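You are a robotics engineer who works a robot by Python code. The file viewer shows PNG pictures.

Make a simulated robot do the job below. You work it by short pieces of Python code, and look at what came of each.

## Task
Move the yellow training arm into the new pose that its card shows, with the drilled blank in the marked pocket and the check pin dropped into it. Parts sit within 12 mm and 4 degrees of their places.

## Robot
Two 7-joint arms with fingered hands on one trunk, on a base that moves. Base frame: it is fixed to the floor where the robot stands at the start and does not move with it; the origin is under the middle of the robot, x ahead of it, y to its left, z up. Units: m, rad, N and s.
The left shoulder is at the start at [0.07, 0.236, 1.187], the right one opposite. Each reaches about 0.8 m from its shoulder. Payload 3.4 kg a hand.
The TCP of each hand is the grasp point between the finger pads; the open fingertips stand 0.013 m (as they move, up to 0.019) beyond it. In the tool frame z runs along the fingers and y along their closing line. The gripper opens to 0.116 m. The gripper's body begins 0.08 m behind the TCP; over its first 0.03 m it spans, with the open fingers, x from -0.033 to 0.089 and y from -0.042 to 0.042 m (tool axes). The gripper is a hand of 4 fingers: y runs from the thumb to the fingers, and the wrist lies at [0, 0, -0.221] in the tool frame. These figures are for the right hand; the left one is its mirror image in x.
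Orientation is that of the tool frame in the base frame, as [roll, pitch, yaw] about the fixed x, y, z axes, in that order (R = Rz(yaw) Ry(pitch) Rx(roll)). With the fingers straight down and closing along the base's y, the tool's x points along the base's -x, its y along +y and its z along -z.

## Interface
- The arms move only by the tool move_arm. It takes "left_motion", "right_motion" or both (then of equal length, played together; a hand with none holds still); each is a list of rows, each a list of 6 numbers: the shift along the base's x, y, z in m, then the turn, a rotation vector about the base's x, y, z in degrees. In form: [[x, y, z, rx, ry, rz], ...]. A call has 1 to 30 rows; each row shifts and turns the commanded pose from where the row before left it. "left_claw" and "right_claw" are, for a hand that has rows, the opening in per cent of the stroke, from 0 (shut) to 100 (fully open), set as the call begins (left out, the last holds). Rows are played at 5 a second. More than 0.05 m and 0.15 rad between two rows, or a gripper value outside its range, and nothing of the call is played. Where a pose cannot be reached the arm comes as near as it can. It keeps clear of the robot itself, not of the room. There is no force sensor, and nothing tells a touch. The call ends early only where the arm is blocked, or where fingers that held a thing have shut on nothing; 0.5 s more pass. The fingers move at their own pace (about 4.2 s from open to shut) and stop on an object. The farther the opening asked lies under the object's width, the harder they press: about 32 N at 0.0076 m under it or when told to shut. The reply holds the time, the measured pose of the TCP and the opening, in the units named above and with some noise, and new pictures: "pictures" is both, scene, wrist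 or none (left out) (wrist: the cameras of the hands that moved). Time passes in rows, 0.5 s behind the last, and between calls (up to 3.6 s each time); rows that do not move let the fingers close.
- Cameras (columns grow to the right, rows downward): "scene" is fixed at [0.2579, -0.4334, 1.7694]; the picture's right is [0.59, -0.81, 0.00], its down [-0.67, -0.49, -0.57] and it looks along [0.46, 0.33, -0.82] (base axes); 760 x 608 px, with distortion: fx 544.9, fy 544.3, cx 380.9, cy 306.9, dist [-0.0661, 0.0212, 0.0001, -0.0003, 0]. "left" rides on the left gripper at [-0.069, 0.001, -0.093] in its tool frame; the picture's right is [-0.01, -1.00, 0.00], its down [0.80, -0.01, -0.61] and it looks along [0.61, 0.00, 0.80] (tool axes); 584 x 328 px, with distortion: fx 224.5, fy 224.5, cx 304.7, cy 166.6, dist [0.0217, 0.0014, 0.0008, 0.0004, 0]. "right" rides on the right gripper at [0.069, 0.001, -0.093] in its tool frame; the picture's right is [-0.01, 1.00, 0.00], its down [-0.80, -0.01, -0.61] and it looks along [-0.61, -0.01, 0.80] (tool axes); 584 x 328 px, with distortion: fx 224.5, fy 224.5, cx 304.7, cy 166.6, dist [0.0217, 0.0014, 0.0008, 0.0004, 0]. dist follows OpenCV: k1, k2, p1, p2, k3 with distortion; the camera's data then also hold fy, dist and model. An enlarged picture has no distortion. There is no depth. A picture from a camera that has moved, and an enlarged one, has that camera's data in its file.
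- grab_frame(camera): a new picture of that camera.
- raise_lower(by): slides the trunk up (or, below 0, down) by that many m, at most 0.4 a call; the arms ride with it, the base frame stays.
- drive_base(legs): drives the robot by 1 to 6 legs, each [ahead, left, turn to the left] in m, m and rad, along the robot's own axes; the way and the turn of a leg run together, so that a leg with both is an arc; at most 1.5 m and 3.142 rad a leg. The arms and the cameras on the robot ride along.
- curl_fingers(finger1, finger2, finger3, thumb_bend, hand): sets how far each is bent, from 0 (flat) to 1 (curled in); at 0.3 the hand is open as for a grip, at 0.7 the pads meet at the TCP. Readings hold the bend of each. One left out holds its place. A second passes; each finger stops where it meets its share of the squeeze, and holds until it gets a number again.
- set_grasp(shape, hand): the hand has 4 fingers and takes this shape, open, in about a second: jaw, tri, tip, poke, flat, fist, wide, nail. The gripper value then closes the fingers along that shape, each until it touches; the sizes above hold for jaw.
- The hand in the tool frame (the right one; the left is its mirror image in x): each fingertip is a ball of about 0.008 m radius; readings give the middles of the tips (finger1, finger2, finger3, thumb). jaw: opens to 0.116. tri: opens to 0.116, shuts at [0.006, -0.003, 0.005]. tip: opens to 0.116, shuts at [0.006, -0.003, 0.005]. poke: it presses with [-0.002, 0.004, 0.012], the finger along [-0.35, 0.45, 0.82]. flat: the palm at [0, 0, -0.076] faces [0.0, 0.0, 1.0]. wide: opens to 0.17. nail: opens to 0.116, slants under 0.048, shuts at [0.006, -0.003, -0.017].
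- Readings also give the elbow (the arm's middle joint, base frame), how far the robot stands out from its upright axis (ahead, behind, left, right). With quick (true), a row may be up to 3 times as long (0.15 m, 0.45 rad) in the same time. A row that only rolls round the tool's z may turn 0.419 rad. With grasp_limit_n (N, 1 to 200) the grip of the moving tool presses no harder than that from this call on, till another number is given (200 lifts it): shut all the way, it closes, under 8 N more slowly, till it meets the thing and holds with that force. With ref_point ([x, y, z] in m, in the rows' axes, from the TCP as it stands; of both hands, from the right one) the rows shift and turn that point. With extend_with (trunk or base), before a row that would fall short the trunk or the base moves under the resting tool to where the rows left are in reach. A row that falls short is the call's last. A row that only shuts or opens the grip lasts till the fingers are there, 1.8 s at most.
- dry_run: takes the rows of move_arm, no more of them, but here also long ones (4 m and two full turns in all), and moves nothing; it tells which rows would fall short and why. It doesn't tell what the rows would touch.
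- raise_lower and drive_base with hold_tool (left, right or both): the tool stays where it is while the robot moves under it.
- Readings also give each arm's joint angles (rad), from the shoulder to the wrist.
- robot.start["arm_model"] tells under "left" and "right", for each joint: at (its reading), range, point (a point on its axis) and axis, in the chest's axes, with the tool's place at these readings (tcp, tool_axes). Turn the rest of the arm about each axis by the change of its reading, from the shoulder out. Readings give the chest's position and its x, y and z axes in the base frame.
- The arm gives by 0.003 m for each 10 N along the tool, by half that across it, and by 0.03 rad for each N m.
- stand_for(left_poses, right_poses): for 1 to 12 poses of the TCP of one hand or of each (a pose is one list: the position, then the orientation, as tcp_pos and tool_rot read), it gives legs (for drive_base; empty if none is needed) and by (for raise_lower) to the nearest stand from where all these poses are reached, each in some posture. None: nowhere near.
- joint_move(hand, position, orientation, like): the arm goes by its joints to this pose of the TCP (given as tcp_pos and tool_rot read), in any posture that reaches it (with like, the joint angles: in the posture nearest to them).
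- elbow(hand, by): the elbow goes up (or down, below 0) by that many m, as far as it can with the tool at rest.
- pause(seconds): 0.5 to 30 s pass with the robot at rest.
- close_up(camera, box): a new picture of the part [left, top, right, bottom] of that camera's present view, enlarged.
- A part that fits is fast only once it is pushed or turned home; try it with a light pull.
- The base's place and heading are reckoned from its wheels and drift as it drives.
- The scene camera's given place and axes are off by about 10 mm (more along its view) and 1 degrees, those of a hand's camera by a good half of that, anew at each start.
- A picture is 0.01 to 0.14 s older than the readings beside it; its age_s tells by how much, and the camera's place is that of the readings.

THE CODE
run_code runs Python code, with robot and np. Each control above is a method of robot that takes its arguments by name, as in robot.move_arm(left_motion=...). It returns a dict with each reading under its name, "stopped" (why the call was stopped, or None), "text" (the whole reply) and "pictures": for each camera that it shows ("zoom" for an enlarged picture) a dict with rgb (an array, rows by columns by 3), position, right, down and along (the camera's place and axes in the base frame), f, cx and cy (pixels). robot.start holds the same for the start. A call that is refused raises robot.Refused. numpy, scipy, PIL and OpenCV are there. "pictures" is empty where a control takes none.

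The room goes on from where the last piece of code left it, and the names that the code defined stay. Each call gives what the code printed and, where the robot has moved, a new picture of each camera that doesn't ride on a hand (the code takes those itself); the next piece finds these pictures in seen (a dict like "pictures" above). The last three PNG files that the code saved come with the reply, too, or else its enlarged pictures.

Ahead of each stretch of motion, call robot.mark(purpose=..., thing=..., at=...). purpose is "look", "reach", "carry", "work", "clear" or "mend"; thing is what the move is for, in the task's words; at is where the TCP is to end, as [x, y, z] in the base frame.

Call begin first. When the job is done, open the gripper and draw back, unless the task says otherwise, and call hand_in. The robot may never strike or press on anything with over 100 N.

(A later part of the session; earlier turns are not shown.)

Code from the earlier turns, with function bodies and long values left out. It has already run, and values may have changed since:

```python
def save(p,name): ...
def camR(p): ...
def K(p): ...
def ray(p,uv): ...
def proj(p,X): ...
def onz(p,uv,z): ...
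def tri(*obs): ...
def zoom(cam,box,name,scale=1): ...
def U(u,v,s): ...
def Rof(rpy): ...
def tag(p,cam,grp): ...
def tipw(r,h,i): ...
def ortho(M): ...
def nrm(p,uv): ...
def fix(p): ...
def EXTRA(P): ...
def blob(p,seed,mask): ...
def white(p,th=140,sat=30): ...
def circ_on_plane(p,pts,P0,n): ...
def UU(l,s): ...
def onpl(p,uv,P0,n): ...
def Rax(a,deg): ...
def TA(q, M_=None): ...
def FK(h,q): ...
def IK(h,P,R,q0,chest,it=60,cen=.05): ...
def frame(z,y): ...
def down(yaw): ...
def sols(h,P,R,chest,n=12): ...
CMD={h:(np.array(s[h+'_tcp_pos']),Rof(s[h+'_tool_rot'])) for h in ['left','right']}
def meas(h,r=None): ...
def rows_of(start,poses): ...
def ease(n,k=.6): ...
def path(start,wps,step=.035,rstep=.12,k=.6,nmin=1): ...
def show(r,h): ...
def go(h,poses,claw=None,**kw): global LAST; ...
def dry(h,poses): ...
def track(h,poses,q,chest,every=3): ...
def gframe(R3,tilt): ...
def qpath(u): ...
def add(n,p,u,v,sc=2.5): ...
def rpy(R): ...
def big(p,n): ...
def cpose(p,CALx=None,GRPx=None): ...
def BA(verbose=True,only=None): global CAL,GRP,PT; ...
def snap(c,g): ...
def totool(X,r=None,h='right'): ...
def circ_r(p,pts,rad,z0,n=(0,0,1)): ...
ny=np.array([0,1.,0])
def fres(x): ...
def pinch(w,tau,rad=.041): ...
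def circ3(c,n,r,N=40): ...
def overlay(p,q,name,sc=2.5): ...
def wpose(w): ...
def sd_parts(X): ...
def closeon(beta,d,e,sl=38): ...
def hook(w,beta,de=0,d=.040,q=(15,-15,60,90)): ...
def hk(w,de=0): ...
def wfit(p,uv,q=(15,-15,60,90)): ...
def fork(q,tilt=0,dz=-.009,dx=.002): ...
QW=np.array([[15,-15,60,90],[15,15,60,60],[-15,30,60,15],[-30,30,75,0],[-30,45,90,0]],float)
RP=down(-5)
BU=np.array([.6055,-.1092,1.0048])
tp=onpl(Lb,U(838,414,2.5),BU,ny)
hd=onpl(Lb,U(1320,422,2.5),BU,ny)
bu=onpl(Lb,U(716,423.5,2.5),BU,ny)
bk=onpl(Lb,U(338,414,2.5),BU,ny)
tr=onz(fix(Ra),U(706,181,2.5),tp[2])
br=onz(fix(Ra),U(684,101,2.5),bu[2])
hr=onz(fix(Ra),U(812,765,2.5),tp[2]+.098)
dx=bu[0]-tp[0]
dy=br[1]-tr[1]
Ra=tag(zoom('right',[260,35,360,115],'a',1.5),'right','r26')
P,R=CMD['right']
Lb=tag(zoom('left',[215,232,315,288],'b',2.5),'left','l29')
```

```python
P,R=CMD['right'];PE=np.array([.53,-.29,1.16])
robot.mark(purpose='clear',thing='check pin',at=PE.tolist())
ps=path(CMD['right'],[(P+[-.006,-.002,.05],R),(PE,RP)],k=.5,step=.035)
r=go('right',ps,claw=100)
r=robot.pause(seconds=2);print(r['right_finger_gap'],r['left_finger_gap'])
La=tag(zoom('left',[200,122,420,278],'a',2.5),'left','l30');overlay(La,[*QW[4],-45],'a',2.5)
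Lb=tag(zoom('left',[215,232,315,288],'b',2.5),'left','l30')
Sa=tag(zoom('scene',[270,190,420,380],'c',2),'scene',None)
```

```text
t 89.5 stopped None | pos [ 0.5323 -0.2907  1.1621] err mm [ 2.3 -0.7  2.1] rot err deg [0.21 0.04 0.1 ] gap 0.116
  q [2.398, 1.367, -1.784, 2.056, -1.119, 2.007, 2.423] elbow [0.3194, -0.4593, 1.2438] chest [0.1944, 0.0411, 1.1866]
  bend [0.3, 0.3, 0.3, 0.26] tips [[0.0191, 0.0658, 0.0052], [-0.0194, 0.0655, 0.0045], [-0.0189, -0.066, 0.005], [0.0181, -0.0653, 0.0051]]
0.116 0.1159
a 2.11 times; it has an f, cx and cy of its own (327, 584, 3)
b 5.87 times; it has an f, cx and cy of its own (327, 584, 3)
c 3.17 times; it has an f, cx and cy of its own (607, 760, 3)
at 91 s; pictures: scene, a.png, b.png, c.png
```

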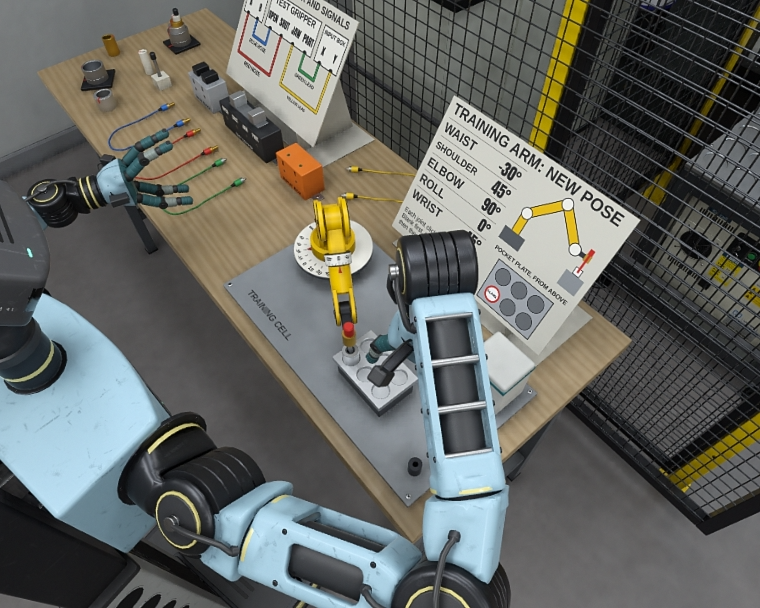

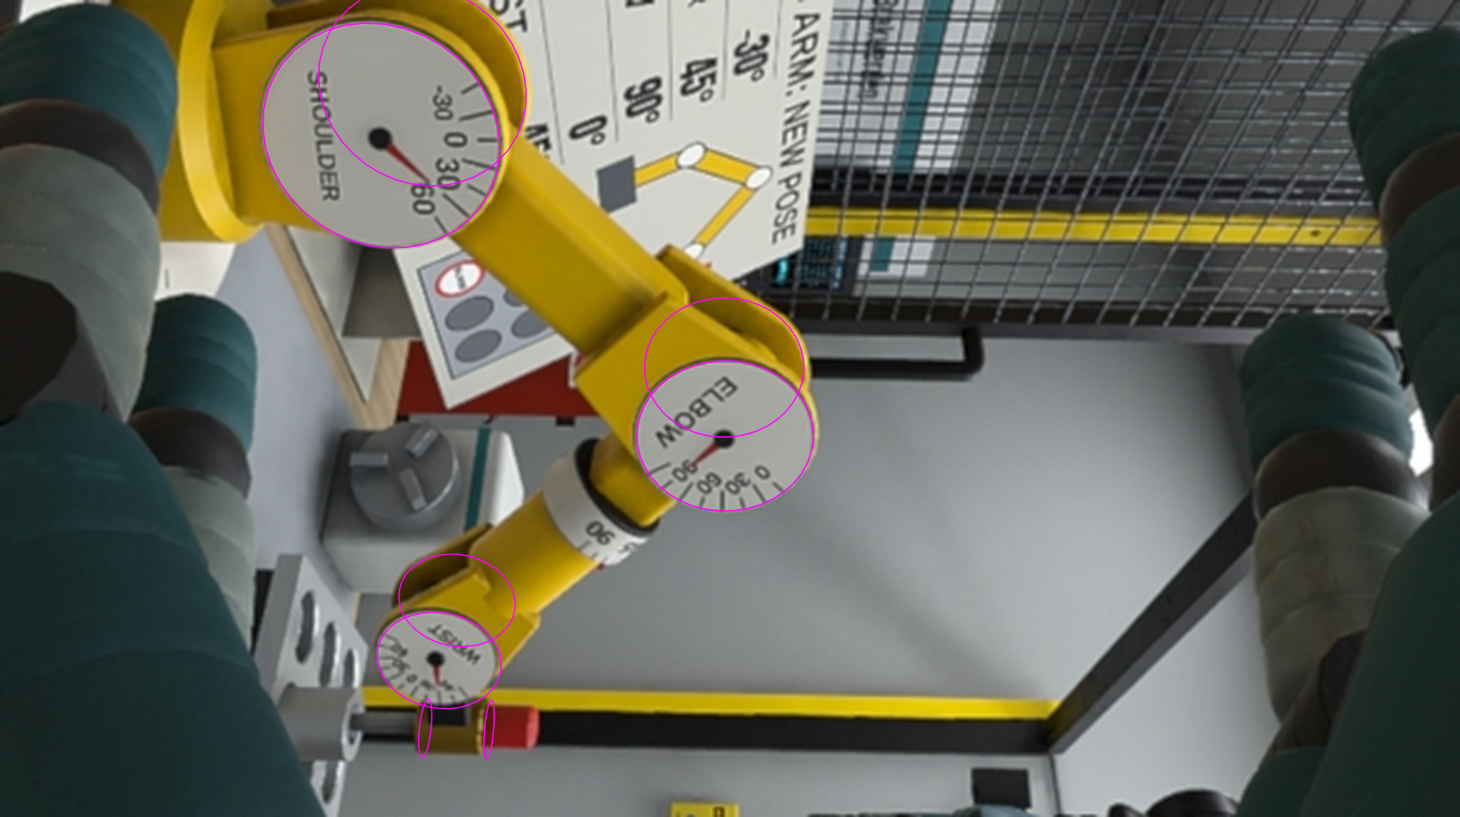

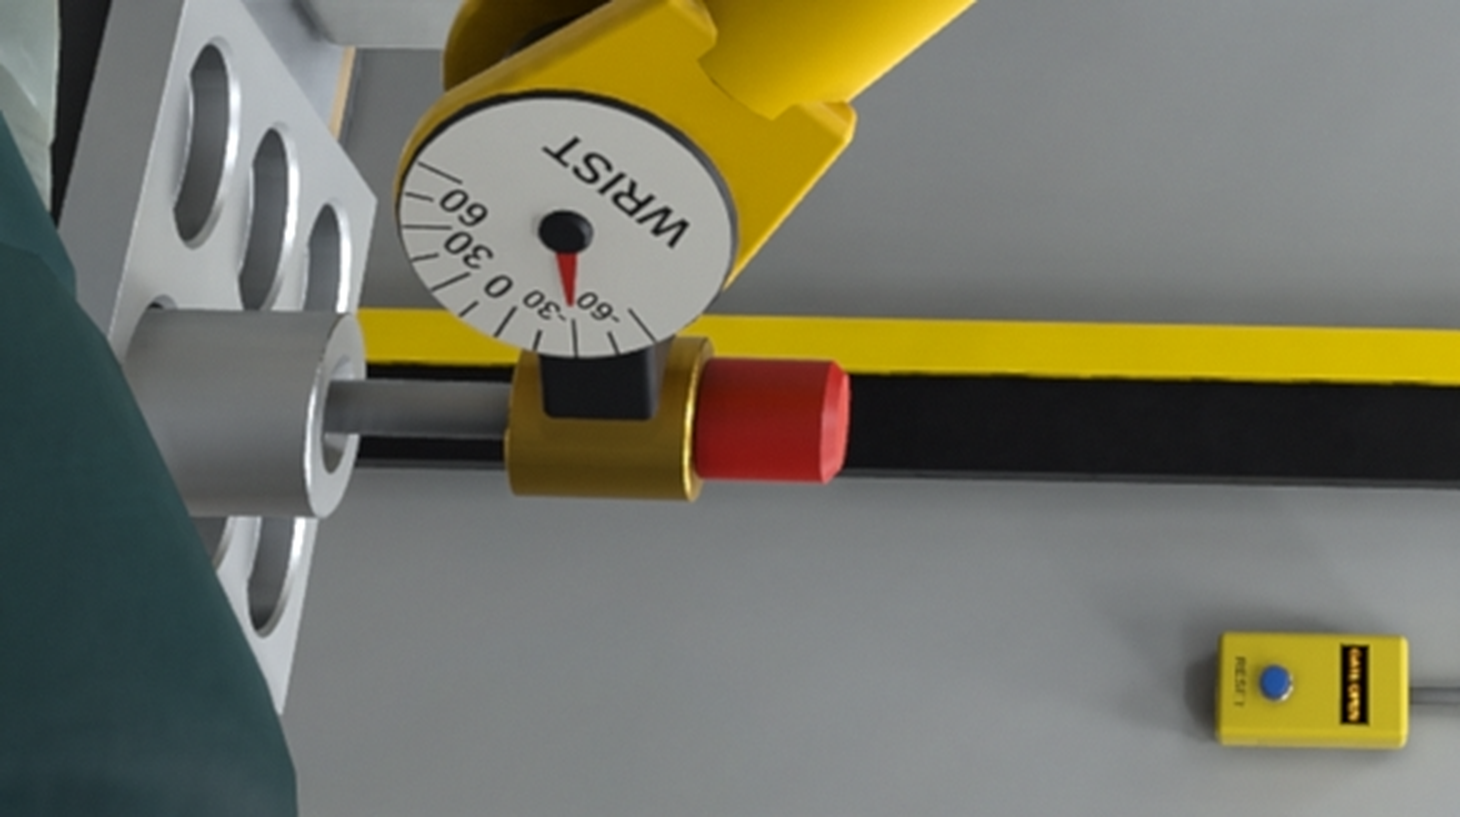

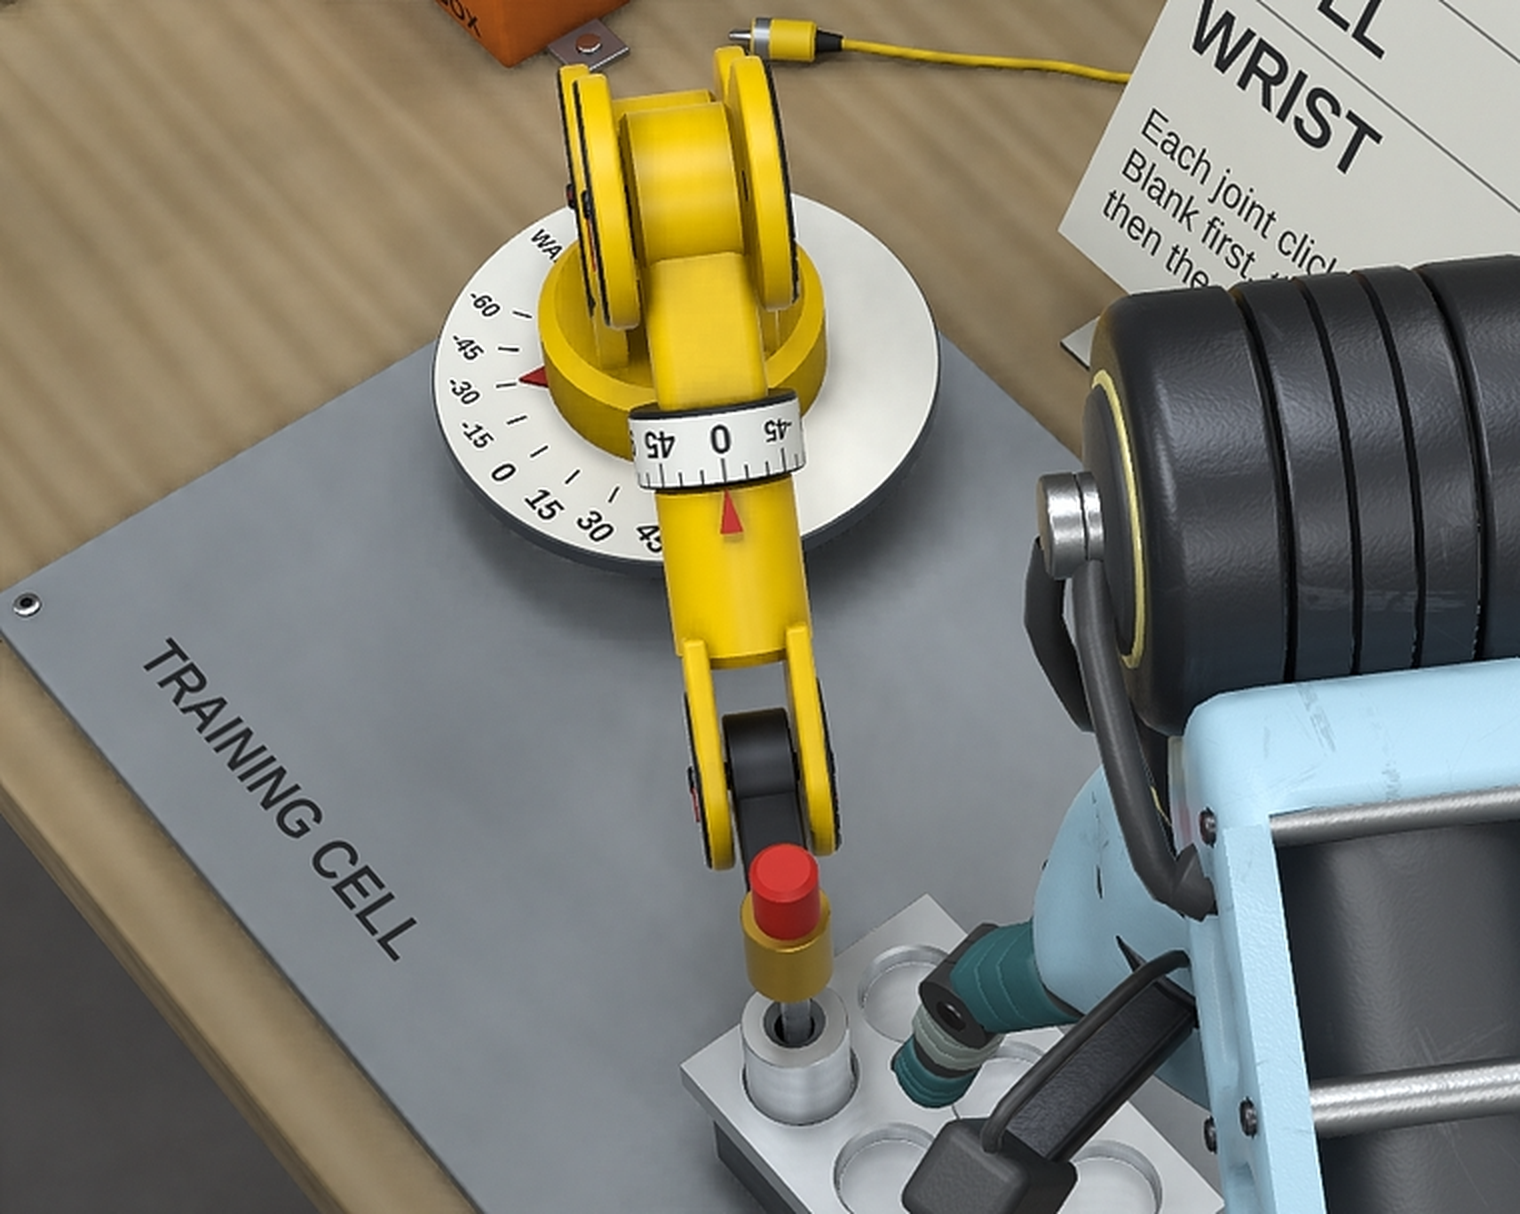

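Request:
hand_in()

```text
Handed in.
```

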